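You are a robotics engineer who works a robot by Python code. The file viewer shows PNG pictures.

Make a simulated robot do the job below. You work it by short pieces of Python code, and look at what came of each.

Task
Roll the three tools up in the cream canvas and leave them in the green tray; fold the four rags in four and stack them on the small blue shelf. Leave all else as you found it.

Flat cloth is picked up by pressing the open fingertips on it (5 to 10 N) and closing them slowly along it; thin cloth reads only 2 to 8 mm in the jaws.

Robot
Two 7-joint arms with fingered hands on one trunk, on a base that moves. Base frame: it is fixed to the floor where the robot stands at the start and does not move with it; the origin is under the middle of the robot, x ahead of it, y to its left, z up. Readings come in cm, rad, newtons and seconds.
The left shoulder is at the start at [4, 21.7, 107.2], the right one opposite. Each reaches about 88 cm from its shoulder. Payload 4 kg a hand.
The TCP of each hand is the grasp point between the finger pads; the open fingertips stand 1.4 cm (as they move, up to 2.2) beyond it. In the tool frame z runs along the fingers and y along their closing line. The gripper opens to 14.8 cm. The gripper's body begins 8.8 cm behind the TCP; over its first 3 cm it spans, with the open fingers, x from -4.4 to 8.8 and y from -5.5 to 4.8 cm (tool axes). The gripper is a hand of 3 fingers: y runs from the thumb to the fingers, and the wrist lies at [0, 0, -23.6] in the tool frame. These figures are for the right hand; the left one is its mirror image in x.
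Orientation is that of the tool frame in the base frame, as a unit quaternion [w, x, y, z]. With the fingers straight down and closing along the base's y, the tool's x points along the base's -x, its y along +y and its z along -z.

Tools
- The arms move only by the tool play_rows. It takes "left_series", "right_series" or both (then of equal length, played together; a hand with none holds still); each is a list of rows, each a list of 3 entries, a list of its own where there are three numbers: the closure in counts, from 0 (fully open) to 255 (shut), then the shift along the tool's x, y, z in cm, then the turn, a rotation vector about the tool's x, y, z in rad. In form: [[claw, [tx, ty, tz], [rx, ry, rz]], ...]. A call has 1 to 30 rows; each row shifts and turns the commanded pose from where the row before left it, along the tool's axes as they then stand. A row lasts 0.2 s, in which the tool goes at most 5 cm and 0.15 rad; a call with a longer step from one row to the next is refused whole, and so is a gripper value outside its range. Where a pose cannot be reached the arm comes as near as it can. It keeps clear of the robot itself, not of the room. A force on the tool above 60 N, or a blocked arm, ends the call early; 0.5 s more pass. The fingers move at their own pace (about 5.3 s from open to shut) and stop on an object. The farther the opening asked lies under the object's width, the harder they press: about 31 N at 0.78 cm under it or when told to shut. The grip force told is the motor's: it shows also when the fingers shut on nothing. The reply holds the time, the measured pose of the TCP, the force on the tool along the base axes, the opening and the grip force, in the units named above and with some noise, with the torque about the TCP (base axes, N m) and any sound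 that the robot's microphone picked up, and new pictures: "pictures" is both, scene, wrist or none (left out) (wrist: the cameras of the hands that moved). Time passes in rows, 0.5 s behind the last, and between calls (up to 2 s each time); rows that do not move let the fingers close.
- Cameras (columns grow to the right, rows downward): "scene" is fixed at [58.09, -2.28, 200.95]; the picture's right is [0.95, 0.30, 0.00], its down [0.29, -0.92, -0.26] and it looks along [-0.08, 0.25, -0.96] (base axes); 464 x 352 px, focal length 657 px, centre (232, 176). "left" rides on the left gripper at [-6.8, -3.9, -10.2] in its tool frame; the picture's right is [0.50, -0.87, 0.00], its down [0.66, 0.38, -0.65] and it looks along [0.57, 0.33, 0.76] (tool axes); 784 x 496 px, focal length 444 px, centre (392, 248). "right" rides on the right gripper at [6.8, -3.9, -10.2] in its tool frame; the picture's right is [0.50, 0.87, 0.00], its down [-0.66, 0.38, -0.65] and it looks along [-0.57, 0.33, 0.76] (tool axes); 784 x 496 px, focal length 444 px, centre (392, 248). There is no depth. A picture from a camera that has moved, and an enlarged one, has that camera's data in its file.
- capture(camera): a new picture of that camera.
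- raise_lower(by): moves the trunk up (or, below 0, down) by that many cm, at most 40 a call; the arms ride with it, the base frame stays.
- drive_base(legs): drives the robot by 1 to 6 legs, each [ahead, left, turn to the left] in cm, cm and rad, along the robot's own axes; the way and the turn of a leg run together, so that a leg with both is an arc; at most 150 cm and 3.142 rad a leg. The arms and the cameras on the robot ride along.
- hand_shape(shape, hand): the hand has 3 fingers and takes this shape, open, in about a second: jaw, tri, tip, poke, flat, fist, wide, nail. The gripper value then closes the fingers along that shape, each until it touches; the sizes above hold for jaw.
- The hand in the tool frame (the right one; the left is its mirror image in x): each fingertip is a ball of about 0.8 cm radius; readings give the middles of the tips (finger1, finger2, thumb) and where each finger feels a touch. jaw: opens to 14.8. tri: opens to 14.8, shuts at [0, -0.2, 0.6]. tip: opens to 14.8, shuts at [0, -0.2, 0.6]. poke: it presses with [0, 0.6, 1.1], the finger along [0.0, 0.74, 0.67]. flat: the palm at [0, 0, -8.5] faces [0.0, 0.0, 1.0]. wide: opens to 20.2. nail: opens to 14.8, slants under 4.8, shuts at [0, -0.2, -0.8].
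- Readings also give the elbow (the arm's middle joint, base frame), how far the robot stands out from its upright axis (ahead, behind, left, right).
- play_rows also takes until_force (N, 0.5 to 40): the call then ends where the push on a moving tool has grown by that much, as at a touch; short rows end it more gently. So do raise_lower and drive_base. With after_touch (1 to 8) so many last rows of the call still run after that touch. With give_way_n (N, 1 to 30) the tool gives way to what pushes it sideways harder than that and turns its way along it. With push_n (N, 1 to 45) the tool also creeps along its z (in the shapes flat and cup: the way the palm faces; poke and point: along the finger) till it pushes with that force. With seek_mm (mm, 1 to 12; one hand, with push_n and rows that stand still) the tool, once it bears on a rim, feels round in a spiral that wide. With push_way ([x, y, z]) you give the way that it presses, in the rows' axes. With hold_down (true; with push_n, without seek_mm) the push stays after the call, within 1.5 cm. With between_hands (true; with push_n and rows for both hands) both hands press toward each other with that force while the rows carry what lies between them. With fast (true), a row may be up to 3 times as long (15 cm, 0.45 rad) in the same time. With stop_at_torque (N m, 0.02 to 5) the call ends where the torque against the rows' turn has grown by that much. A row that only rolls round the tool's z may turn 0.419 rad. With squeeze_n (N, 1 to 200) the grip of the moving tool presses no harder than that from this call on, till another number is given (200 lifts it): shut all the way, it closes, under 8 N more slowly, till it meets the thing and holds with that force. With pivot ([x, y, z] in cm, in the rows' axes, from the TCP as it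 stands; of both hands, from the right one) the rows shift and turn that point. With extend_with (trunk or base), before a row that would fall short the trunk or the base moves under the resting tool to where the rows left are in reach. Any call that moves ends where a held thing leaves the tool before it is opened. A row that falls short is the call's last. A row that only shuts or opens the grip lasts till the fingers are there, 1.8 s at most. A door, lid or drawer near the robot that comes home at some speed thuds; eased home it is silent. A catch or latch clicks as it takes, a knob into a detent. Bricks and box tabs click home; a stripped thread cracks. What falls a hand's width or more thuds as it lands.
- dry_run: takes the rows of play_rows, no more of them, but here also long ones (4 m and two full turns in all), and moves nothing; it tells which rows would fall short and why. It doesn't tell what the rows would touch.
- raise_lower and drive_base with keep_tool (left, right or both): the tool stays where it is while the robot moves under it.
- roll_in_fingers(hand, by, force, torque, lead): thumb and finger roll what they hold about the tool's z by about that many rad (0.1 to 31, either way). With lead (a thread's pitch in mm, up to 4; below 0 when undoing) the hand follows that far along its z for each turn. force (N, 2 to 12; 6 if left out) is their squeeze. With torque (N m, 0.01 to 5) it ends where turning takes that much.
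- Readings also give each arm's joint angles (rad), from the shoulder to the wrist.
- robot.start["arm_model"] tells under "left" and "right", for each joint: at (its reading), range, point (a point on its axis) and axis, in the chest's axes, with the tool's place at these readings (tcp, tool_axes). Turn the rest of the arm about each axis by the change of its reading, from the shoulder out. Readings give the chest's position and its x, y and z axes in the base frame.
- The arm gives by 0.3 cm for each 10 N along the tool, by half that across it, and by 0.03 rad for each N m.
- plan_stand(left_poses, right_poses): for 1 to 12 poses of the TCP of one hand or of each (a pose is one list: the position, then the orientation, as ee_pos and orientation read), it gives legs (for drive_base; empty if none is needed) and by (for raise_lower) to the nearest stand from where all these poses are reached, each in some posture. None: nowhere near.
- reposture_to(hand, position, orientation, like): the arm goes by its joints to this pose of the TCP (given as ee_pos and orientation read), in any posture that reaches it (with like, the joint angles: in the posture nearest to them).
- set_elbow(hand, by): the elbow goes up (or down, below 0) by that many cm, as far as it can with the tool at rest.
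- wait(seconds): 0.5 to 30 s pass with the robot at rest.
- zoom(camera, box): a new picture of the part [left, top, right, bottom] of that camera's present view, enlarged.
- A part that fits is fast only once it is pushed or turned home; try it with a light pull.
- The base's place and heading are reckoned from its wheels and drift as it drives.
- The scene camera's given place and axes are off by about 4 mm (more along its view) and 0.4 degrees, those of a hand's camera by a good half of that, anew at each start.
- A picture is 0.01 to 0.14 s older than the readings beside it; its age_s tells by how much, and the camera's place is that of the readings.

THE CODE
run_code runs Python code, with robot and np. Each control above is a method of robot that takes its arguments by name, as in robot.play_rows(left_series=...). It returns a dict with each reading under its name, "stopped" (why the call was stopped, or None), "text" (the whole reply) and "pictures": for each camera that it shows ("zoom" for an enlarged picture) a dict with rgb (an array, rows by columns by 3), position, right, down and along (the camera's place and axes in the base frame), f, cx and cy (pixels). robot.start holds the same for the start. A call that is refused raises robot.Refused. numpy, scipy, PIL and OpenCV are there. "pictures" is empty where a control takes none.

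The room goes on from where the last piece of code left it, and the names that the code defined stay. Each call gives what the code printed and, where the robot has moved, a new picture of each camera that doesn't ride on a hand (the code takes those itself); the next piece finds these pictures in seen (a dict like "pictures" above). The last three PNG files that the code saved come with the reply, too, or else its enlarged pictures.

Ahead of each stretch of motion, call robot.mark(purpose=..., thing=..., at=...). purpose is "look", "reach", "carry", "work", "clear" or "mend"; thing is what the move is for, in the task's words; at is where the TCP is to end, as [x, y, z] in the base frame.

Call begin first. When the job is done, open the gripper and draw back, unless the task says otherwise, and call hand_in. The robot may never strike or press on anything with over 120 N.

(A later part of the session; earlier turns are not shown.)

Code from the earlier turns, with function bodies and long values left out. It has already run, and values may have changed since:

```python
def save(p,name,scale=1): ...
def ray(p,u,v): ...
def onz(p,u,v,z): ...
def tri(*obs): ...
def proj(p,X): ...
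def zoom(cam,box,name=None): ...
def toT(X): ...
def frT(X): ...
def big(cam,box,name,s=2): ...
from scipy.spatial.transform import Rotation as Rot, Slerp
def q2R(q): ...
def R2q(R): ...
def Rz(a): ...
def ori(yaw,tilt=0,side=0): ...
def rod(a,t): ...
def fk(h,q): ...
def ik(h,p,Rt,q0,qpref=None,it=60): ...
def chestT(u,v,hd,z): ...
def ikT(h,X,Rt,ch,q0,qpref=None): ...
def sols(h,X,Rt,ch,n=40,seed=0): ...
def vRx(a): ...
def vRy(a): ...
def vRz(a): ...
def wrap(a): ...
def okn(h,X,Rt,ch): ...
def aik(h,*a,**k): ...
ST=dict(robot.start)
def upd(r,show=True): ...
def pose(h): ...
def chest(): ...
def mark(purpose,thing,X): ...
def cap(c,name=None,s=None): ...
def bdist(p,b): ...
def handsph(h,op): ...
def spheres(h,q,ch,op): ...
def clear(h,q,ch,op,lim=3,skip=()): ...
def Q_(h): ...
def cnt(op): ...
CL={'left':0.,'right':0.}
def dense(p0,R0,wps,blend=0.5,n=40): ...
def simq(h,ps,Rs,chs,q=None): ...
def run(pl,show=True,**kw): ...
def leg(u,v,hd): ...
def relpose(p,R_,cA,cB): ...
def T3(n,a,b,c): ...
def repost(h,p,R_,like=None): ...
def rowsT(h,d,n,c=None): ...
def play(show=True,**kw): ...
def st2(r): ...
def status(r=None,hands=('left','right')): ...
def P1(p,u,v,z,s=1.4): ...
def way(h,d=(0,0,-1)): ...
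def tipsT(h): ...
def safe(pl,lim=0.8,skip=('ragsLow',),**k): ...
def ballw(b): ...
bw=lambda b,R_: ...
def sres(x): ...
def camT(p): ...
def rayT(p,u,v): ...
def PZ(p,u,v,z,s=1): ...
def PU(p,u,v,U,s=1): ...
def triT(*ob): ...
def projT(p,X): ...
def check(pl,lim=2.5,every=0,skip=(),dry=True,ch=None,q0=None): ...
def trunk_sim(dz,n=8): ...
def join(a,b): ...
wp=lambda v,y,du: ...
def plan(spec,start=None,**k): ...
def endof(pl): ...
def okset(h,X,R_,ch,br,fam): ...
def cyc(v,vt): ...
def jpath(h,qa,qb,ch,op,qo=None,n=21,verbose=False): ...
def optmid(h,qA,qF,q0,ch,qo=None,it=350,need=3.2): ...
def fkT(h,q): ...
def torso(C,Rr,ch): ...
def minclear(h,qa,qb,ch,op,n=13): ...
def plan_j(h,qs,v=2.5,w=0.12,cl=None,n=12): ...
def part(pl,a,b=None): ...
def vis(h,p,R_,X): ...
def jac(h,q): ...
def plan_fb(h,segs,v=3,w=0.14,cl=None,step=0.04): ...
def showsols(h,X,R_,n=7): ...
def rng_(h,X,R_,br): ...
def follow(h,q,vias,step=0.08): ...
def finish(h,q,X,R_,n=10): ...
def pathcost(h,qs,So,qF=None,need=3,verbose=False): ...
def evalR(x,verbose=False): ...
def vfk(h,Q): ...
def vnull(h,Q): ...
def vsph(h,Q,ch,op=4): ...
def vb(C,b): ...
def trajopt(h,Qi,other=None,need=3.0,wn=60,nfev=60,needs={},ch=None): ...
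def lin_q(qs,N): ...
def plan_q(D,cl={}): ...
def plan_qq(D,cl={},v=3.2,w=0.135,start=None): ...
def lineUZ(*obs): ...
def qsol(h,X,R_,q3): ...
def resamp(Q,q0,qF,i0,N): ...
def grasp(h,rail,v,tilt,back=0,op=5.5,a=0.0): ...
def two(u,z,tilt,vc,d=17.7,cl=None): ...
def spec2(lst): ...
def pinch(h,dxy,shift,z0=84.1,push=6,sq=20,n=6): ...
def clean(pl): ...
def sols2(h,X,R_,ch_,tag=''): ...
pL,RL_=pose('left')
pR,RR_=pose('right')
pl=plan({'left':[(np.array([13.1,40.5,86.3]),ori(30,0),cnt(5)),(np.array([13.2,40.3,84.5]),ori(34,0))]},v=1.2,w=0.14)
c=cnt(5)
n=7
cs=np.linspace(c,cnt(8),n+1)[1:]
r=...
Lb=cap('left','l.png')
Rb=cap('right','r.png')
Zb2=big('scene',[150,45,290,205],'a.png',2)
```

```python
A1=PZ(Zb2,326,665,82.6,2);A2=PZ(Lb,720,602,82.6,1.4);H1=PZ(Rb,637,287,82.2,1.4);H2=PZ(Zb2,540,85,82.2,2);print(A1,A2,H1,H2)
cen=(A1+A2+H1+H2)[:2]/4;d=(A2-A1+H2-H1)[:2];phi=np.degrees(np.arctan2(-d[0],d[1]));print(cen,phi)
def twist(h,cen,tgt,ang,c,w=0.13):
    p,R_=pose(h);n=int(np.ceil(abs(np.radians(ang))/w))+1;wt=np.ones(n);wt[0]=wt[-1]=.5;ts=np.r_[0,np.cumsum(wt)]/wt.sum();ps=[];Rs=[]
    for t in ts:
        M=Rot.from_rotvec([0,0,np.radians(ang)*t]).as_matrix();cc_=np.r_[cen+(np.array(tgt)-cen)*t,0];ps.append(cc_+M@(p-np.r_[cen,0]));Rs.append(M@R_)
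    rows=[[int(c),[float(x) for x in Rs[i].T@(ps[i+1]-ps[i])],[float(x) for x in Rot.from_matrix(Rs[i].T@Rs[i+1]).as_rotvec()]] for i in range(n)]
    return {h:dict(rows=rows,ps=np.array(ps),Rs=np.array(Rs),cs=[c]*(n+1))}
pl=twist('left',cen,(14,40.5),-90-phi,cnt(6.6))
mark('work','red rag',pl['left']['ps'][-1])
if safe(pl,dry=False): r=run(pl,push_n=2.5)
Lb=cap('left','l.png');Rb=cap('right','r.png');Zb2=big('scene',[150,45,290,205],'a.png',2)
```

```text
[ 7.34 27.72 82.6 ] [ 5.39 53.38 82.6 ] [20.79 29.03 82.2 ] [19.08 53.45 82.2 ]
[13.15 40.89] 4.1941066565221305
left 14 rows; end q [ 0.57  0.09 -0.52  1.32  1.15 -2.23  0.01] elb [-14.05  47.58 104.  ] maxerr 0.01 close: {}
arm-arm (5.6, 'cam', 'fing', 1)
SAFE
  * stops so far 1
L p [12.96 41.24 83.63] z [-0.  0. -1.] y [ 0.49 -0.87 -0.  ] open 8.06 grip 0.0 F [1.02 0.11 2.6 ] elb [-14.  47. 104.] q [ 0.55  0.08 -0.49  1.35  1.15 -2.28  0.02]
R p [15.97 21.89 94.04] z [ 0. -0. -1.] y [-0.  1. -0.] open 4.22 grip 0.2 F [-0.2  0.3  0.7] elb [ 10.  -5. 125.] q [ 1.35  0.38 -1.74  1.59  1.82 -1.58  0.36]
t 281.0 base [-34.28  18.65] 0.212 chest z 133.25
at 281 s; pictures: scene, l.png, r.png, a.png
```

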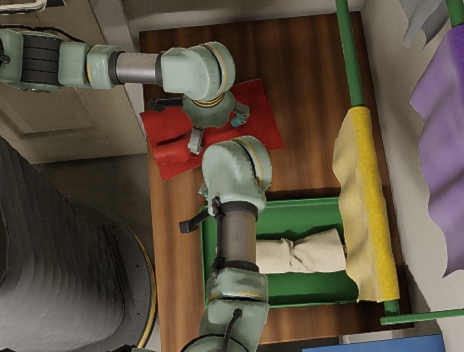

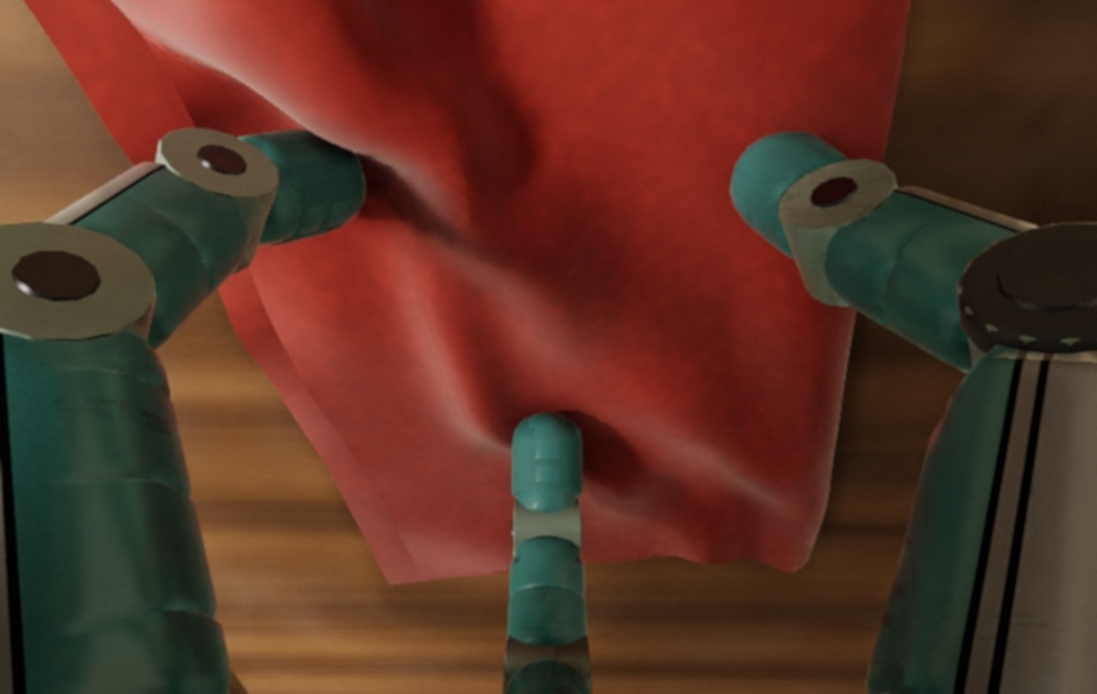

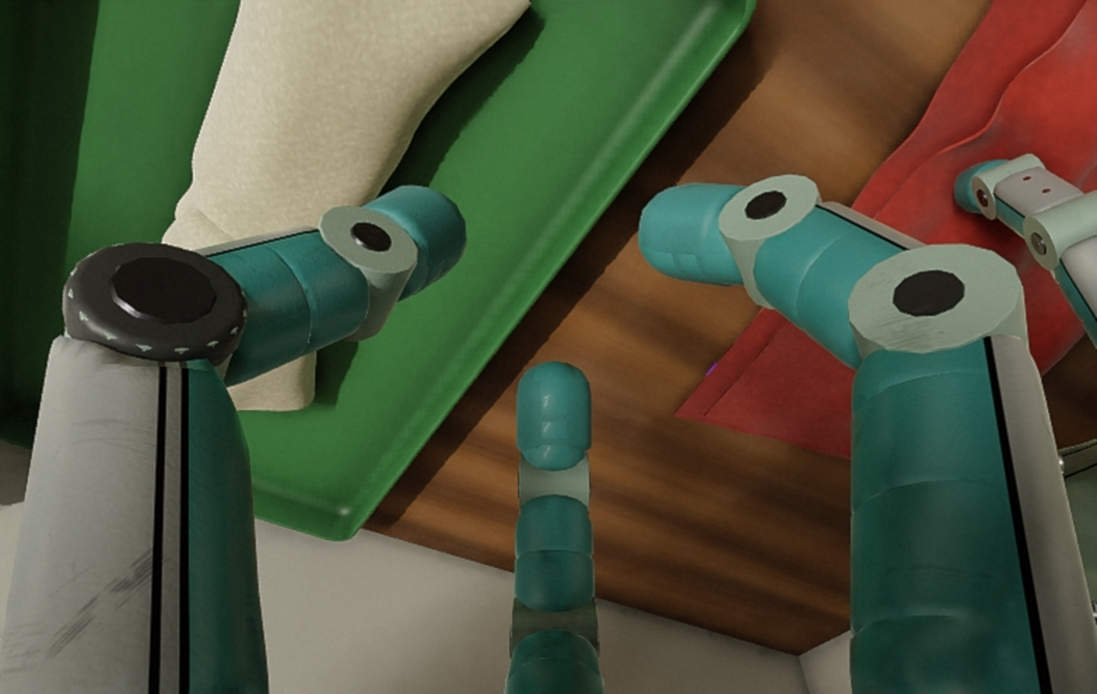

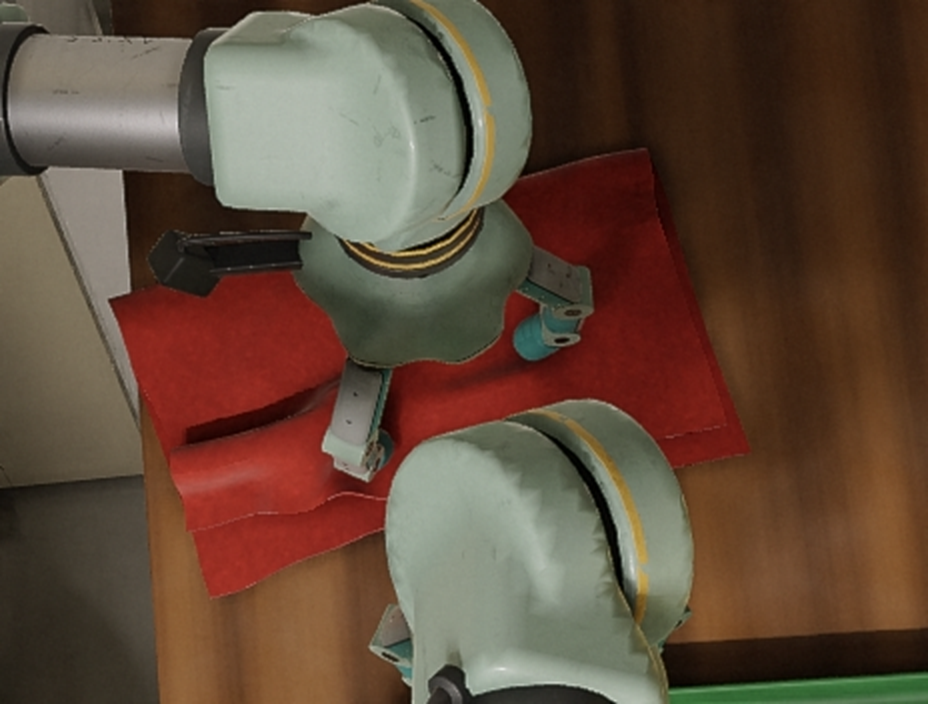

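```python
K=np.array([PZ(Zb2,px,py,82.3,2)[:2] for px,py in [(108,297),(211,598),(750,452),(648,148)]]);print(K,'top corners',[PZ(Zb2,px,py,82.4,2)[:2] for px,py in [(188,531),(723,427),(370,495)]])
print('hand cams',PZ(Rb,674,415,82.2,1.4),PZ(Lb,390,585,82.2,1.4),PZ(Lb,797,573,82.5,1.4))
cen=K.mean(0);d=K[2]-K[1]+K[3]-K[0];a=np.degrees(np.arctan2(d[1],d[0]));print(cen,a,np.linalg.norm(K[2]-K[1]),np.linalg.norm(K[3]-K[0]),np.linalg.norm(K[1]-K[0]),np.linalg.norm(K[3]-K[2]))
def onerow(h,p,R_,c,frm=None):
    p0,R0=frm or pose(h);return [int(c),[float(x) for x in R0.T@(np.array(p)-p0)],[float(x) for x in Rot.from_matrix(R0.T@R_).as_rotvec()]]
for D,lean in [(11.5,2),(10.5,3),(10,0),(9.5,4),(8.5,4)]:
    a1=(np.array([14,48,88.]),ori(-90,0,-lean));a2=(np.array([14,41+D/2,84.5]),ori(-90,0,-lean))
    b1=(np.array([14,30,88.]),ori(210,0,lean));b2=(np.array([14,41-D/2,84.5]),ori(210,0,lean))
    t=robot.dry_run(left_series=[onerow('left',*a1,cnt(4)),onerow('left',*a2,cnt(4),a1)],right_series=[onerow('right',*b1,cnt(4)),onerow('right',*b2,cnt(4),b1)])['text']
    print(D,lean,[l for l in t.split('\n') if 'fingertips' not in l])
```

```text
[[-0.76 45.28]
 [ 2.72 31.21]
 [26.28 35.35]
 [23.53 49.88]] top corners [array([ 1.97, 34.24]), array([25.25, 36.56]), array([ 9.84, 35.05])]
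hand cams [26.48 35.43 82.2 ] [26.48 35.38 82.2 ] [25.3  49.85 82.5 ]
[12.94 40.43] 10.340760626589274 23.922342782298617 24.7217619487755 14.49274813115534 14.793905865084291
11.5 2 ['every row is in reach']
10.5 3 ['every row is in reach']
10 0 ['every row is in reach']
9.5 4 ['every row is in reach']
8.5 4 ['every row is in reach']
at 281 s; pictures: scene
```

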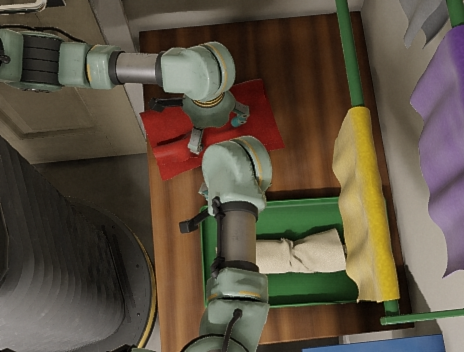

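```python
def Rz_(a): return Rot.from_rotvec([0,0,np.radians(a)]).as_matrix()
def pairpose(h,P,a,tilt=0,lean=2,R=1.3):
    """TCP pose that puts the two-tip pinch point (ball centres) at P; a: heading of the pair's forward direction"""
    R_=Rz_(a)@ori(-90 if h=='left' else 210,tilt,-lean if h=='left' else lean)
    o=np.array([0,R/2,0.58]) if h=='left' else np.array([-0.433*R,-0.25*R,0.58])
    return np.array(P,float)-R_@o,R_
M_=(K[0]+K[3])/2;N_=(K[1]+K[2])/2;e=(M_-N_)/np.linalg.norm(M_-N_);a=np.degrees(np.arctan2(-e[0],e[1]));print(M_,N_,a)
op=4.2;R0_=(op+1.6)/2
PM=M_-1.5*e;PN=N_+2.2*e;print(PM,PN,np.linalg.norm(PM-PN))
tl=pairpose('left',(*PM,84.4),a,R=R0_);tr=pairpose('right',(*PN,84.4),a,R=R0_);print(tl[0],tr[0])
pL,RL_=pose('left');pR,RR_=pose('right')
pl=plan({'left':[(pL+[0,0.3,2.6],RL_),(tl[0]+[0,-1,1.8],ori(-70,0),cnt(op)),(*tl,cnt(op))],
         'right':[(np.array([15.8,24,92.5]),ori(125,0),cnt(op)),(tr[0]+[0,-2,3.5],ori(190,0)),(*tr,cnt(op))]},v=2.4,w=0.145)
safe(pl,dry=False,every=4)
```

```text
[11.38 47.58] [14.5  33.28] 12.304936673501572
[11.7  46.12] [14.03 35.43] 10.937721345393438
[11.39 47.55 84.93] [14.34 33.99 84.93]
   0 [ 0.56  0.08 -0.49  1.33  1.13 -2.25  0.  ] [-14.12  47.18 103.86] 0.01 {}
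   4 [ 0.57  0.08 -0.46  1.39  1.21 -2.37  0.08] [-13.94  47.22 104.  ] 0.02 {}
   8 [ 0.56  0.12 -0.44  1.43  1.27 -2.43  0.03] [-14.49  48.67 103.95] 0.01 {}
   12 [ 0.55  0.17 -0.43  1.46  1.31 -2.43 -0.07] [-15.26  50.44 103.94] 0.0 {'handle': ('elbow', 0.8)}
   16 [ 0.54  0.22 -0.43  1.43  1.29 -2.31 -0.3 ] [-16.03  51.96 103.95] 0.0 {'handle': ('elbow', -0.8)}
left 17 rows; end q [ 0.54  0.22 -0.43  1.42  1.28 -2.29 -0.33] elb [-16.1   52.1  103.96] maxerr 0.02 close: {'handle': ('elbow', -0.9, 17)}
   0 [ 1.34  0.37 -1.74  1.56  1.82 -1.58  0.34] [  9.68  -4.35 124.9 ] 0.01 {}
   4 [ 1.29  0.32 -1.69  1.5   1.79 -1.61 -0.16] [  9.31  -2.48 123.06] 0.0 {}
   8 [ 1.23  0.22 -1.65  1.39  1.75 -1.63 -0.74] [  8.54   0.99 120.87] 0.0 {}
   12 [ 1.17  0.11 -1.62  1.26  1.7  -1.64 -1.34] [  7.27   4.83 118.88] 0.0 {}
   16 [ 1.09  0.02 -1.58  1.09  1.62 -1.57 -2.02] [  5.41   7.68 116.43] 0.0 {}
right 17 rows; end q [ 1.08  0.01 -1.57  1.07  1.61 -1.55 -2.11] elb [  5.18   7.99 116.17] maxerr 0.02 close: {}
arm-arm (3.7, 'wrist', 'wrist', 13)
NOT SAFE
at 281 s; pictures: none, as the robot has not moved
```

```python
def circle(h,X=None,R_=None):
    if X is None: X,R_=pose(h)
    Q,E=aik(h,X,R_,chest(),q3=np.linspace(-1.0,0.6,17));g=(Q[:,5]<0)&(Q[:,1]<1.5)
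    for q,e_ in zip(Q[g],E[g]): print('  ',q,e_)
circle('left');print(toT(ST['left_elbow']))
print('at target');circle('left',*tl)
```

```text
[ 0.77  0.3  -1.    1.33  1.4  -1.94  0.15] [-11.48  54.65 108.72]
   [ 0.72  0.27 -0.9   1.33  1.36 -2.01  0.13] [-12.12  53.51 107.55]
   [ 0.68  0.23 -0.8   1.33  1.31 -2.07  0.11] [-12.71  52.21 106.46]
   [ 0.63  0.19 -0.7   1.33  1.26 -2.14  0.08] [-13.25  50.74 105.47]
   [ 0.6   0.14 -0.6   1.33  1.2  -2.19  0.05] [-13.71  49.12 104.61]
   [ 0.57  0.09 -0.5   1.33  1.13 -2.24  0.  ] [-14.1   47.35 103.9 ]
   [ 0.54  0.03 -0.4   1.33  1.05 -2.28 -0.05] [-14.39  45.46 103.36]
   [ 0.52 -0.03 -0.3   1.33  0.96 -2.3  -0.12] [-14.58  43.48 103.02]
   [ 0.5  -0.09 -0.2   1.33  0.86 -2.31 -0.2 ] [-14.65  41.45 102.88]
   [ 0.49 -0.16 -0.1   1.33  0.75 -2.3  -0.29] [-14.6   39.41 102.96]
   [ 0.49 -0.22  0.    1.33  0.63 -2.28 -0.39] [-14.44  37.41 103.25]
   [ 0.49 -0.28  0.1   1.33  0.5  -2.25 -0.49] [-14.18  35.49 103.73]
   [ 0.5  -0.34  0.2   1.33  0.37 -2.2  -0.59] [-13.81  33.69 104.4 ]
[-14.48  47.21 103.7 ]
at target
   [ 0.77  0.48 -1.    1.42  1.49 -1.88 -0.23] [-13.97  60.35 110.31]
   [ 0.72  0.44 -0.9   1.42  1.46 -1.95 -0.24] [-14.5   59.31 109.03]
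   [ 0.68  0.41 -0.8   1.42  1.43 -2.03 -0.25] [-14.97  58.1  107.79]
   [ 0.63  0.36 -0.7   1.42  1.4  -2.1  -0.27] [-15.39  56.72 106.61]
   [ 0.6   0.32 -0.6   1.42  1.36 -2.17 -0.29] [-15.73  55.17 105.52]
   [ 0.56  0.26 -0.5   1.42  1.31 -2.24 -0.31] [-15.99  53.44 104.55]
   [ 0.53  0.2  -0.4   1.42  1.26 -2.3  -0.35] [-16.14  51.56 103.71]
   [ 0.51  0.14 -0.3   1.42  1.19 -2.36 -0.4 ] [-16.18  49.53 103.05]
   [ 0.49  0.08 -0.2   1.42  1.11 -2.4  -0.45] [-16.1   47.41 102.59]
   [ 0.48  0.01 -0.1   1.42  1.02 -2.42 -0.53] [-15.88  45.22 102.36]
   [ 0.48 -0.06  0.    1.42  0.91 -2.43 -0.62] [-15.54  43.03 102.36]
   [ 0.48 -0.13  0.1   1.42  0.79 -2.42 -0.72] [-15.07  40.89 102.6 ]
   [ 0.49 -0.2   0.2   1.42  0.66 -2.38 -0.83] [-14.5   38.83 103.06]
   [ 0.51 -0.26  0.3   1.42  0.52 -2.34 -0.95] [-13.84  36.92 103.73]
   [ 0.53 -0.32  0.4   1.42  0.38 -2.28 -1.06] [-13.12  35.17 104.57]
at 281 s; pictures: none, as the robot has not moved
```

```python
mark('reach','red rag',(tl[0]+tr[0])/2)
r=upd(robot.set_elbow(hand='left',by=-1.0))
pL,RL_=pose('left');pR,RR_=pose('right')
pl=plan({'left':[(pL+[0,0.3,2.6],RL_),(tl[0]+[0,-0.3,1.8],ori(-70,0),cnt(op)),(*tl,cnt(op))],
         'right':[(np.array([15.8,24,92.5]),ori(125,0),cnt(op)),(tr[0]+[0,-2,3.5],ori(190,0)),(*tr,cnt(op))]},v=2.4,w=0.145)
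if safe(pl,dry=False,lim=2.0):
    r=run(pl)
    Lb=cap('left','l.png');Rb=cap('right','r.png');Zb2=big('scene',[130,45,290,205],'a.png',2)
```

```text
* stops so far 1
L p [12.98 41.25 83.64] z [ 0.  0. -1.] y [ 0.49 -0.87  0.  ] open 8.03 grip 0.1 F [ 0.61 -0.37  3.4 ] elb [-15.  45. 103.] q [ 0.53  0.02 -0.39  1.35  1.07 -2.31 -0.03]
R p [15.98 21.87 94.06] z [ 0. -0. -1.] y [-0.  1. -0.] open 4.22 grip 0.1 F [-0.03  0.45  0.8 ] elb [ 10.  -5. 125.] q [ 1.35  0.38 -1.74  1.59  1.82 -1.58  0.36]
t 281.9 base [-34.29  18.66] 0.212 chest z 133.26
left 17 rows; end q [ 0.52  0.16 -0.33  1.42  1.22 -2.35 -0.37] elb [-16.18  50.2  103.29] maxerr 0.02 close: {'handle': ('elbow', 1.0, 17)}
right 17 rows; end q [ 1.08  0.01 -1.57  1.06  1.61 -1.55 -2.11] elb [  5.17   7.99 116.17] maxerr 0.02 close: {}
arm-arm (4.1, 'wrist', 'wrist', 15)
NOT SAFE
at 282 s; pictures: scene
```

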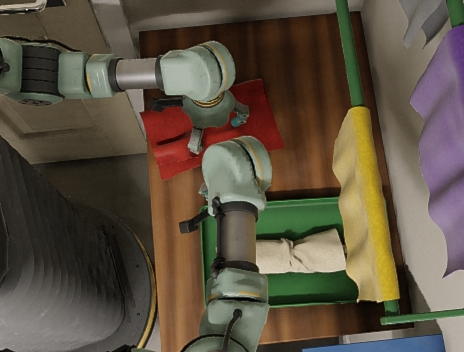

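```python
r=upd(robot.set_elbow(hand='left',by=-3.0))
pL,RL_=pose('left');pR,RR_=pose('right')
pl=plan({'left':[(pL+[0,0.3,2.6],RL_),(tl[0]+[0,-0.3,1.8],ori(-70,0),cnt(op)),(*tl,cnt(op))],
         'right':[(np.array([15.8,24,92.5]),ori(125,0),cnt(op)),(tr[0]+[0,-2,3.5],ori(190,0)),(*tr,cnt(op))]},v=2.4,w=0.145)
if safe(pl,dry=False,lim=0.9):
    r=run(part(pl,0,10))
    if not r['stopped'] and safe(part(pl,10),dry=False,lim=0.8): r=run(part(pl,10))
    Lb=cap('left','l.png');Rb=cap('right','r.png');Zb2=big('scene',[130,45,290,205],'a.png',2)
```

```text
* left hand out of reach, approached as far as the arm can row 1
  * stops so far 1
L p [12.97 41.26 83.64] z [ 0.  0. -1.] y [ 0.49 -0.87  0.  ] open 8.03 grip 0.0 F [ 0.53 -0.55  3.5 ] elb [-15.  45. 103.] q [ 0.53  0.02 -0.39  1.36  1.06 -2.31 -0.04]
R p [15.96 21.9  94.03] z [ 0. -0. -1.] y [-0.  1. -0.] open 4.22 grip 0.1 F [0.14 0.59 0.8 ] elb [ 10.  -5. 125.] q [ 1.35  0.38 -1.74  1.59  1.82 -1.58  0.36]
t 282.7 base [-34.29  18.66] 0.212 chest z 133.26
left 17 rows; end q [ 0.52  0.16 -0.33  1.42  1.22 -2.35 -0.37] elb [-16.18  50.19 103.28] maxerr 0.02 close: {'handle': ('elbow', 1.0, 17)}
right 17 rows; end q [ 1.08  0.01 -1.57  1.07  1.61 -1.55 -2.11] elb [  5.17   7.99 116.17] maxerr 0.02 close: {}
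arm-arm (4.1, 'wrist', 'wrist', 15)
SAFE
  * stops so far 1
L p [11.93 45.32 86.53] z [-0. -0. -1.] y [ 0.39 -0.92 -0.  ] open 4.09 grip 0.2 F [ 1.18  0.48 -0.4 ] elb [-15.  47. 103.] q [ 0.52  0.06 -0.28  1.47  1.22 -2.53 -0.07]
R p [14.84 29.38 89.73] z [-0. -0. -1.] y [-0.98  0.2   0.  ] open 4.22 grip 0.0 F [-0.71 -0.13  1.3 ] elb [  8.   3. 120.] q [ 1.2   0.17 -1.63  1.35  1.73 -1.65 -1.01]
t 286.1 base [-34.29  18.66] 0.212 chest z 133.22
left 7 rows; end q [ 0.51  0.15 -0.32  1.42  1.21 -2.36 -0.37] elb [-16.16  49.89 103.1 ] maxerr 0.02 close: {'handle': ('elbow', 1.3, 7)}
right 7 rows; end q [ 1.08  0.02 -1.57  1.07  1.61 -1.55 -2.11] elb [  5.22   7.96 116.13] maxerr 0.02 close: {}
arm-arm (4.1, 'wrist', 'wrist', 5)
SAFE
  * stops so far 1
L p [11.39 47.59 84.86] z [ 0.01 -0.03 -1.  ] y [ 0.21 -0.98  0.03] open 4.09 grip 0.0 F [0.83 0.41 0.  ] elb [-17.  50. 103.] q [ 0.5   0.15 -0.32  1.45  1.22 -2.39 -0.35]
R p [14.37 34.1  84.9 ] z [-0.01  0.03 -1.  ] y [-0.74 -0.67 -0.01] open 4.22 grip 0.1 F [-0.54  0.01  1.8 ] elb [  5.   8. 116.] q [ 1.08  0.02 -1.57  1.09  1.61 -1.57 -2.08]
t 288.2 base [-34.29  18.66] 0.212 chest z 133.22
at 288 s; pictures: scene, l.png, r.png, a.png
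```

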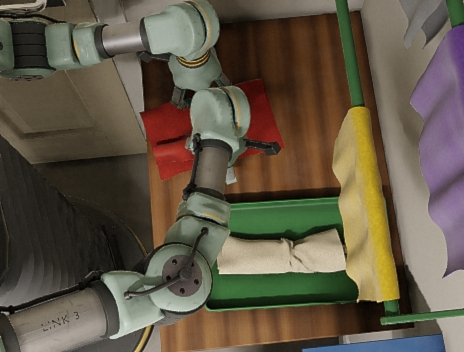

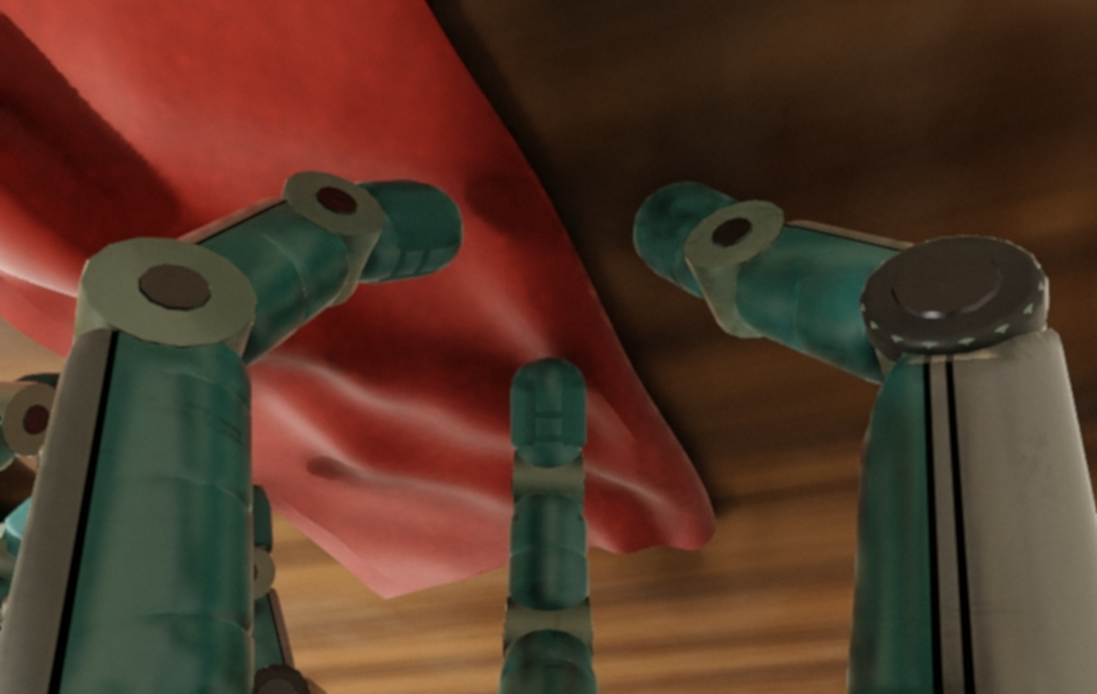

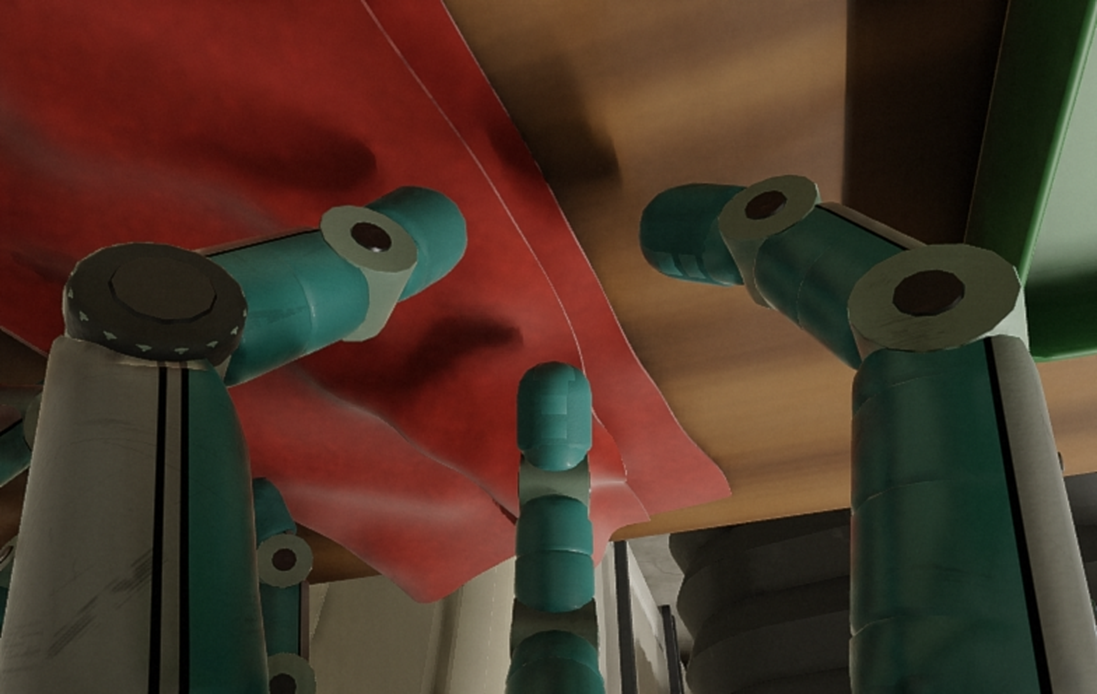

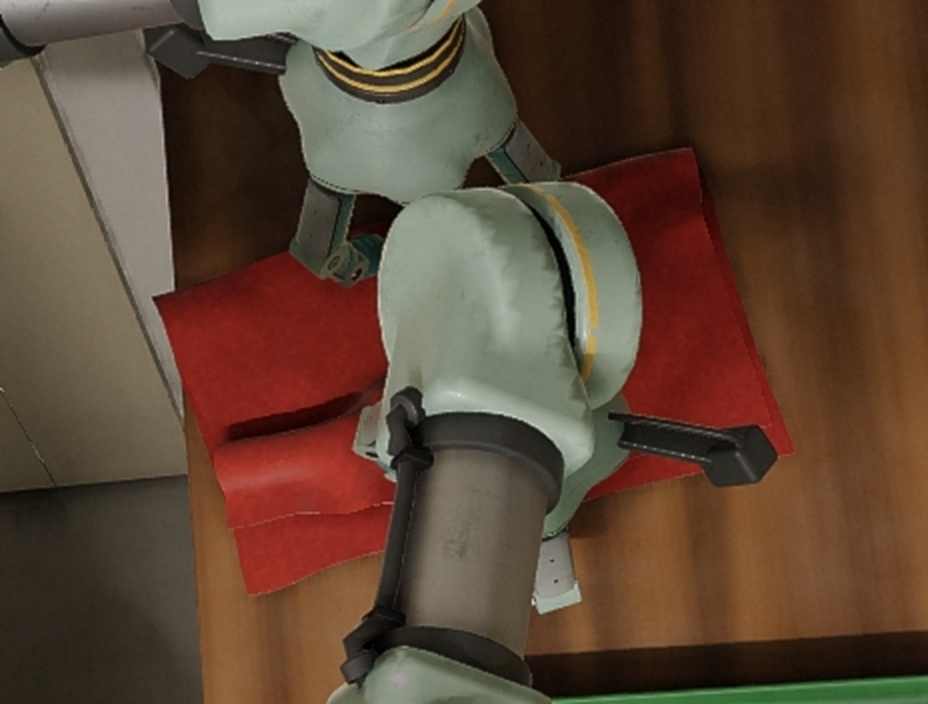

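```python
f_=np.array([e[1],-e[0]]);c0=(PM+PN)/2
def loc(X): d=np.array(X)[:2]-c0;return np.round([d@f_,d@e],2)
print('L tips',[loc(t) for t in tipsT('left')],tipsT('left')[:,2]);print('R tips',[loc(t) for t in tipsT('right')],tipsT('right')[:,2])
print('fold',[loc(PZ(Lb,px,py,82.5,1.4)) for px,py in [(428,0),(500,118),(560,210),(610,320)]])
print('bottom hem',[loc(PZ(Rb,px,py,82.2,1.4)) for px,py in [(443,0),(550,190),(625,335),(730,494)]])
print('top hem',[loc(PZ(Rb,px,py,82.4,1.4)) for px,py in [(362,0),(480,165),(560,295),(625,478),(650,518)]])
print('corners',[loc(k) for k in K],loc(PZ(Lb,388,598,82.2,1.4)))
```

```text
L tips [array([-2.53,  5.54]), array([2.52, 5.62]), array([-0.02,  9.74])] [84.29 84.24 84.17]
R tips [array([ 0.09, -9.67]), array([-2.53, -5.41]), array([ 2.6 , -5.35])] [84.21 84.37 84.36]
fold [array([-5.65,  7.77]), array([-3.22,  7.74]), array([-0.83,  7.78]), array([2.54, 7.36])]
bottom hem [array([ 5.51, -7.7 ]), array([ 1.22, -7.48]), array([-3.49, -7.08]), array([-11.79,  -7.1 ])]
top hem [array([ 6.27, -6.47]), array([ 2.56, -6.52]), array([-1.33, -6.3 ]), array([-9.  , -4.42]), array([-11.56,  -4.18])]
corners [array([-12.36,   7.31]), array([-11.95,  -7.18]), array([11.95, -8.16]), array([12.36,  6.63])] [12.03 -7.95]
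at 288 s; pictures: none, as the robot has not moved
```

```python
INW={'left':np.array([0,1.,0]),'right':np.array([-0.866,-0.5,0])}
def pinch2(z0=84.15,push=7,sq=18,n=9,shift=0.8):
    c={h:int(round(CL[h])) for h in('left','right')}
    S_={h+'_series':rowsT(h,(0,0,z0-pose(h)[0][2]),1)+[[c[h],[0,0,0.4],[0,0,0]]]*2+[[c[h],[0,0,0],[0,0,0]]]*2 for h in c}
    r=play(push_n=push,**S_)
    S_={h+'_series':[[int(round(k)),[float(x) for x in INW[h]*shift/n],[0,0,0]] for k in np.linspace(c[h],255,n+1)[1:]]+[[255,[0,0,0],[0,0,0]]]*2 for h in c}
    r=play(push_n=push,squeeze_n=sq,**S_);print(ST['left_fingertips'],ST['right_fingertips']);return r
mark('work','red rag',(*c0,83.7))
r=pinch2()
Lb=cap('left','l.png');Rb=cap('right','r.png');Zb2=big('scene',[130,45,290,205],'a.png',2)
```

```text
* left_mean force [-0.91, -0.52, 11.92]
  * left_touch [None, None, [0.04, -3.05, 1.48]]
  * right_mean force [-0.93, -0.33, 2.15]
  * stops so far 1
L p [11.47 47.5  83.57] z [ 0.01 -0.03 -1.  ] y [ 0.21 -0.98  0.03] open 4.09 grip 0.1 F [ 0.05 -0.13  8.1 ] elb [-17.  50. 103.] q [ 0.5   0.15 -0.34  1.4   1.17 -2.3  -0.41]
R p [14.3  34.1  83.65] z [-0.01  0.03 -1.  ] y [-0.74 -0.67 -0.01] open 4.22 grip 0.1 F [-1.17  0.06  2.6 ] elb [  5.   8. 116.] q [ 1.06  0.01 -1.57  1.05  1.59 -1.54 -2.12]
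t 289.9 base [-34.28  18.65] 0.212 chest z 133.22
STOPPED: stopped in row 1 (right hand): the held thing left the tool; the commanded pose is now the measured one
  * left_touch [None, None, [-0.05, -2.74, 1.5]]
  * stops so far 1
L p [11.42 47.39 83.55] z [ 0.01 -0.03 -1.  ] y [ 0.21 -0.98  0.03] open 3.69 grip 0.0 F [-0.08 -0.18  6.5 ] elb [-17.  50. 103.] q [ 0.5   0.15 -0.34  1.41  1.17 -2.29 -0.41]
R p [14.31 34.2  83.6 ] z [-0.01  0.03 -1.  ] y [-0.74 -0.67 -0.02] open 3.78 grip 0.0 F [-1.31 -0.53  5.4 ] elb [  5.   8. 115.] q [ 1.06  0.   -1.56  1.04  1.58 -1.54 -2.12]
t 291.1 base [-34.28  18.65] 0.212 chest z 133.23
[[-2.15, 1.31, 0.48], [2.19, 1.32, 0.57], [0.01, -2.63, 0.54]] [[2.41, 1.31, 0.6], [-2.21, 1.32, 0.46], [0.02, -2.6, 0.62]]
at 291 s; pictures: scene, l.png, r.png, a.png
```

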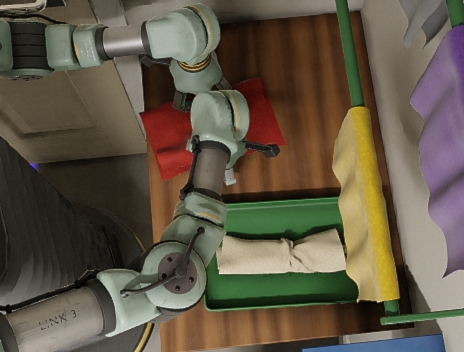

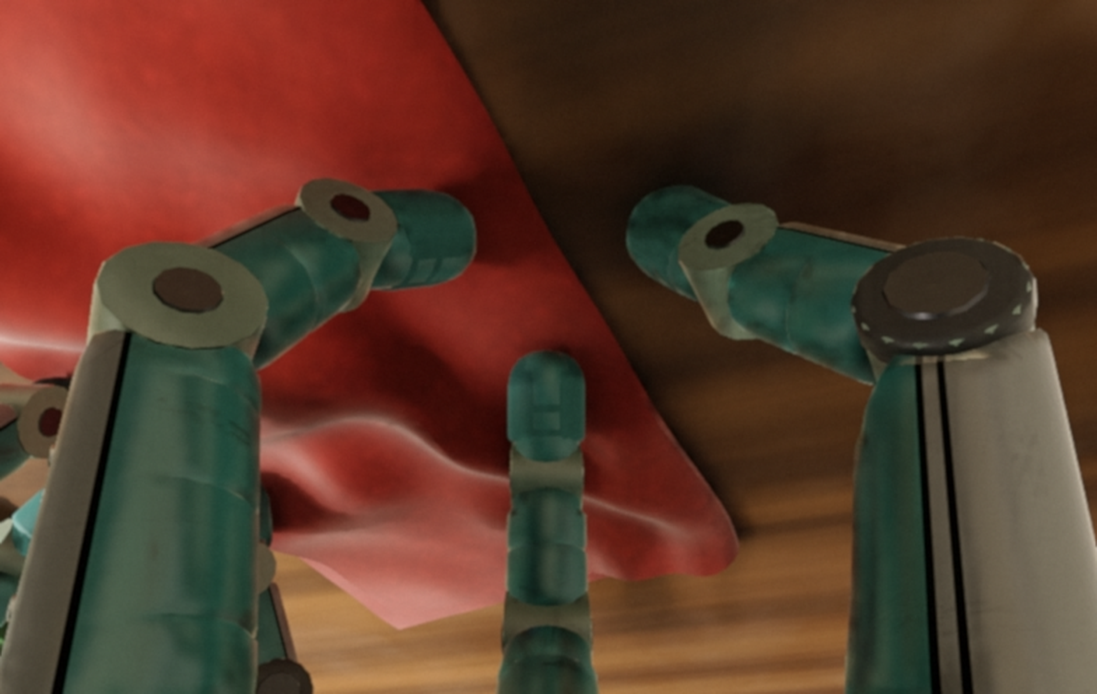

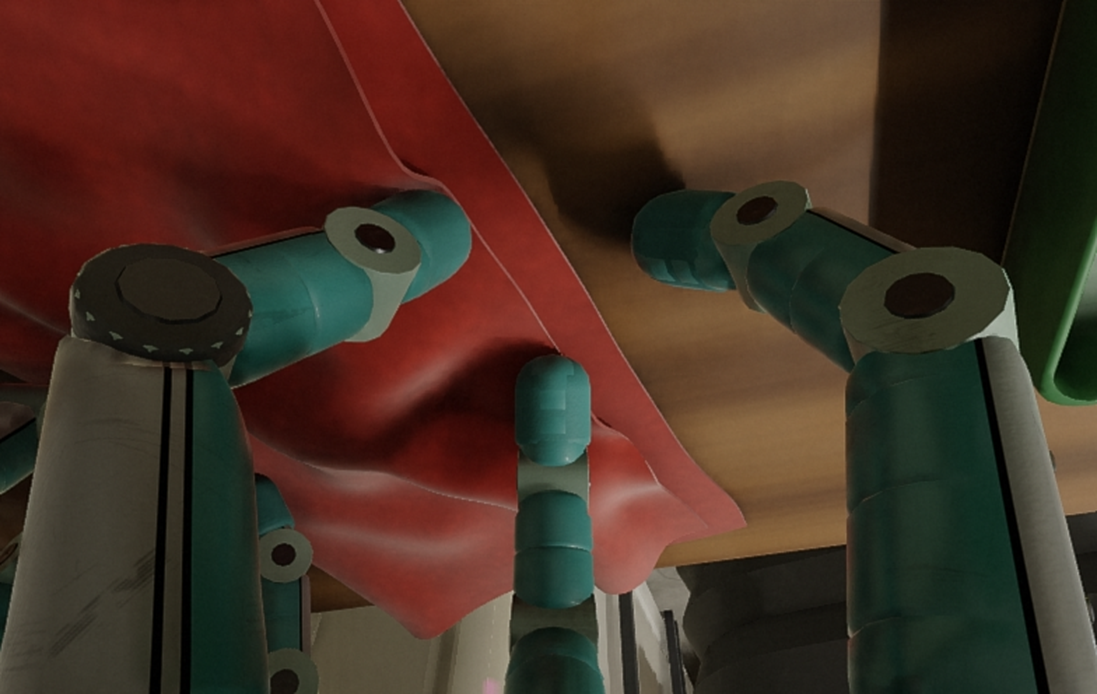

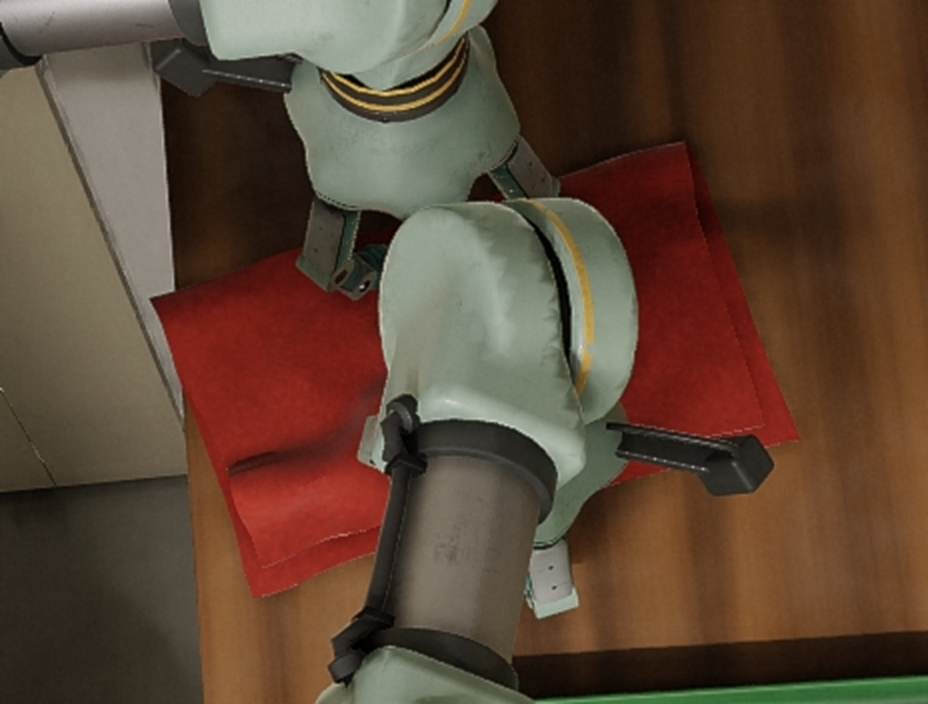

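```python
def close2(push=7,sq=18,n=8,shift=0.7):
    c={h:cnt(ST[h+'_opening']) for h in('left','right')}
    S_={h+'_series':[[int(round(k)),[float(x) for x in INW[h]*shift/n],[0,0,0]] for k in np.linspace(c[h],255,n+1)[1:]]+[[255,[0,0,0],[0,0,0]]]*2 for h in c}
    r=play(push_n=push,squeeze_n=sq,**S_);print(ST['left_fingertips'],ST['right_fingertips']);return r
r=close2()
Lb=cap('left','l.png');Rb=cap('right','r.png');Zb2=big('scene',[130,45,290,205],'a.png',2)
```

```text
* left_mean force [-0.91, 1.15, 6.81]
  * right_mean force [0.9, -1.31, 6.93]
  * stops so far 1
L p [11.61 46.79 83.44] z [ 0.01 -0.03 -1.  ] y [ 0.21 -0.98  0.03] open 0.59 grip 18.1 F [0.11 1.8  6.7 ] elb [-16.  50. 103.] q [ 0.51  0.15 -0.35  1.4   1.16 -2.29 -0.4 ]
R p [14.18 34.94 83.6 ] z [-0.01  0.03 -1.  ] y [-0.74 -0.67 -0.02] open 3.78 grip 0.1 F [-0.19 -1.98  7.6 ] elb [  4.   9. 115.] q [ 1.05 -0.02 -1.55  1.02  1.58 -1.54 -2.13]
t 332.0 base [-34.29  18.66] 0.212 chest z 133.22
[[-0.62, 0.35, 0.42], [0.72, 0.44, 0.39], [-0.06, -0.88, 0.54]] [[2.41, 1.31, 0.6], [-2.39, 1.27, 0.62], [0.02, -2.6, 0.62]]
at 332 s; pictures: scene, l.png, r.png, a.png
```

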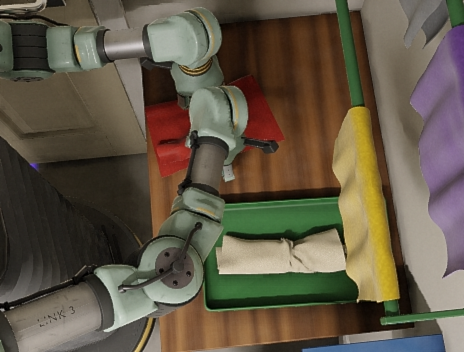

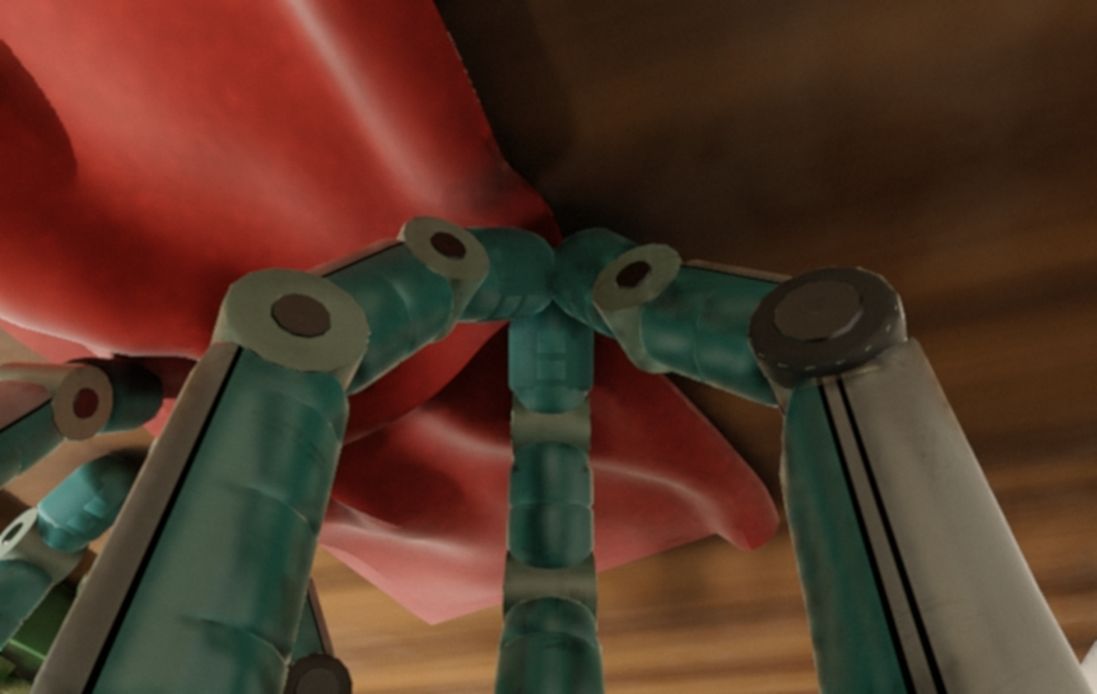

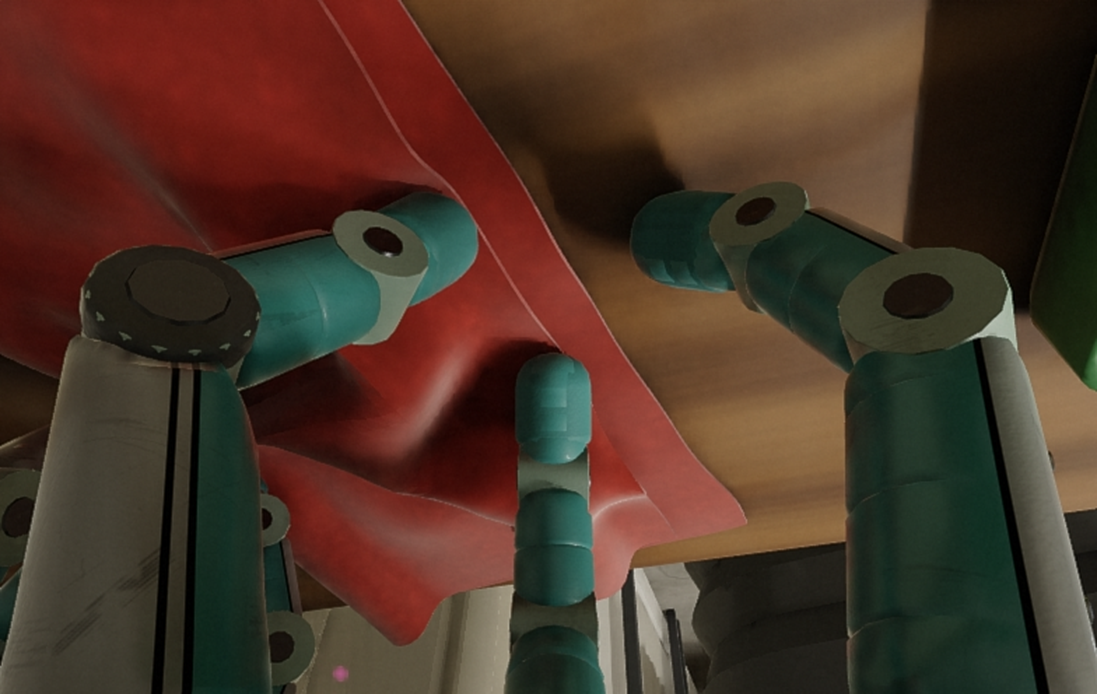

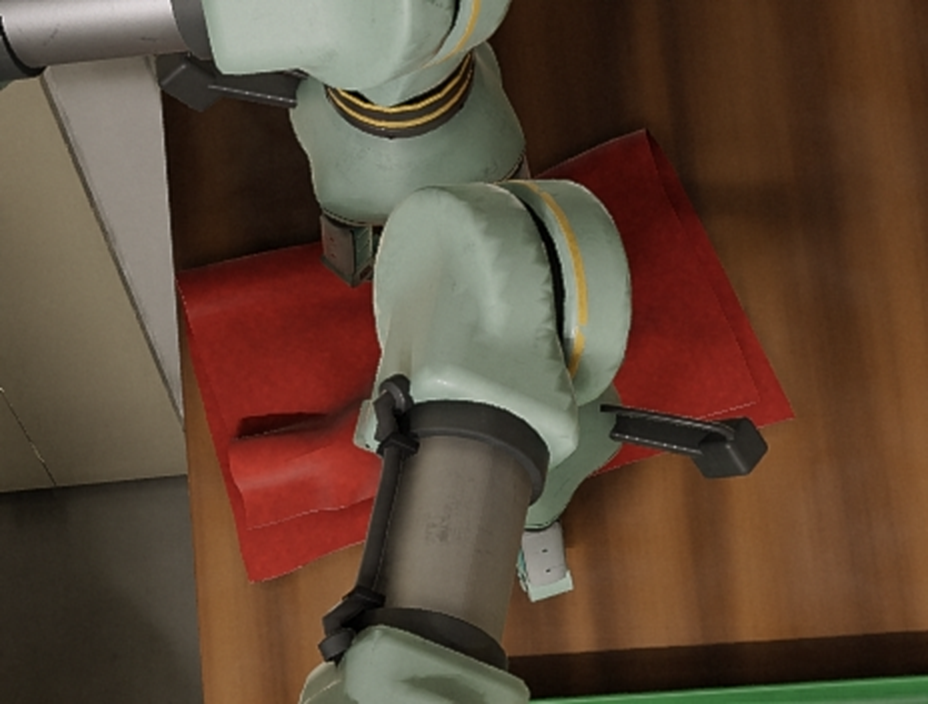

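```python
print(r['text']);print(CL)
```

```text
time: 332.0
left_ee_pos: [38.28, 42.41, 83.44]
left_orientation: [0.014, 0.953, 0.304, 0.005]
left_ft_force: [-0.6, 1.7, 6.7]
left_mean force: [-0.91, 1.15, 6.81]
left_moment: [-0.1, -0.03, -0.01]
left_opening: 0.59
left_finger_force: 18.1
left_shape: jaw
left_fingertips: [[-0.62, 0.35, 0.42], [0.72, 0.44, 0.39], [-0.06, -0.88, 0.54]]
left_joint angles: [0.506, 0.148, -0.354, 1.396, 1.162, -2.286, -0.4]
left_elbow: [11.4, 34.1, 103.0]
right_ee_pos: [45.27, 32.51, 83.6]
right_orientation: [-0.012, 0.976, -0.217, -0.013]
right_ft_force: [0.6, -1.9, 7.6]
right_mean force: [0.9, -1.31, 6.93]
right_moment: [0.14, 0.1, 0.01]
right_opening: 3.78
right_finger_force: 0.1
right_shape: jaw
right_fingertips: [[2.41, 1.31, 0.6], [-2.39, 1.27, 0.62], [0.02, -2.6, 0.62]]
right_joint angles: [1.054, -0.017, -1.552, 1.018, 1.576, -1.545, -2.128]
right_elbow: [46.3, 4.8, 115.3]
left joints allow a turn about the tool's z of: [2.618, -2.269]
right joints allow a turn about the tool's z of: [5.061, -0.873]
trunk travel left (down, up): [-50.3, 0.2]
robot x, y, heading: [7.02, -1.42, 0.613]
stands out: [60.0, 28.0, 33.0, 28.0]
chest position: [7.0, -0.74, 133.22]
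chest axes: [[0.8174, 0.576, -0.0032], [-0.576, 0.8174, -0.0005], [0.0023, 0.0022, 1.0]]
stops so far: 1
{'left': 255, 'right': 255}
at 332 s; pictures: none, as the robot has not moved
```

```python
r=play(right_series=[[cnt(4.3),[0,0,0],[0,0,0]]],show=False);status(r,('right',))
r=play(right_series=[[cnt(3.3),[0,0,0],[0,0,0]]],show=False);status(r,('right',))
```

```text
* left_mean force [-0.39, 1.7, 7.27]
  * right_mean force [-0.1, -0.45, 1.25]
  * stops so far 1
R p [14.17 34.96 83.58] z [-0.01  0.03 -1.  ] y [-0.74 -0.67 -0.01] open 3.69 grip 0.1 F [-0.22 -0.01  0.5 ] elb [  4.   9. 115.] q [ 1.05 -0.02 -1.55  1.02  1.58 -1.55 -2.12]
t 334.0 base [-34.28  18.65] 0.212 chest z 133.22
STOPPED: stopped in row 1 (right hand): the held thing left the tool; the commanded pose is now the measured one
  * left_mean force [-0.27, 1.73, 7.31]
  * right_mean force [-0.29, -0.57, 1.16]
  * stops so far 1
R p [14.19 34.97 83.64] z [-0.01  0.03 -1.  ] y [-0.74 -0.67 -0.01] open 3.25 grip 0.0 F [-0.84 -0.19  2.5 ] elb [  4.   9. 115.] q [ 1.06 -0.02 -1.55  1.02  1.58 -1.55 -2.12]
t 335.5 base [-34.28  18.65] 0.212 chest z 133.22
at 335 s; pictures: scene
```

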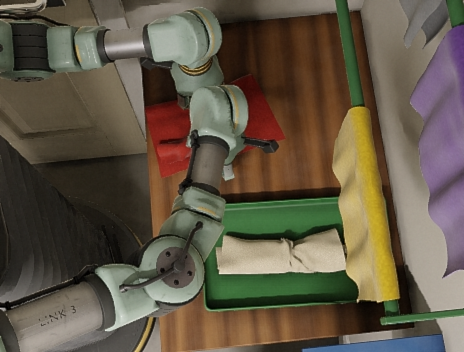

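```python
c=cnt(4.0)
r=play(right_series=[[c,[0,0,0.1],[0,0,0]]]*2+[[c,[0,0,0],[0,0,0]]]*3,push_n=7,show=False);status(r,('right',));print(ST['right_fingertips'])
Rb=cap('right','r.png')
```

```text
* left_mean force [0.2, 0.73, 1.52]
  * right_mean force [-1.15, -1.93, 6.78]
  * right_touch [[2.39, 1.16, 1.5], None, None]
  * stops so far 1
R p [14.2  34.98 83.58] z [-0.01  0.03 -1.  ] y [-0.74 -0.67 -0.02] open 4.19 grip 0.1 F [-2.16 -1.25  7.1 ] elb [  4.   9. 115.] q [ 1.05 -0.02 -1.55  1.02  1.58 -1.54 -2.13]
t 336.7 base [-34.29  18.66] 0.212 chest z 133.22
[[2.44, 1.33, 0.53], [-2.49, 1.4, 0.57], [0.0, -2.79, 0.65]]
at 337 s; pictures: scene, r.png
```

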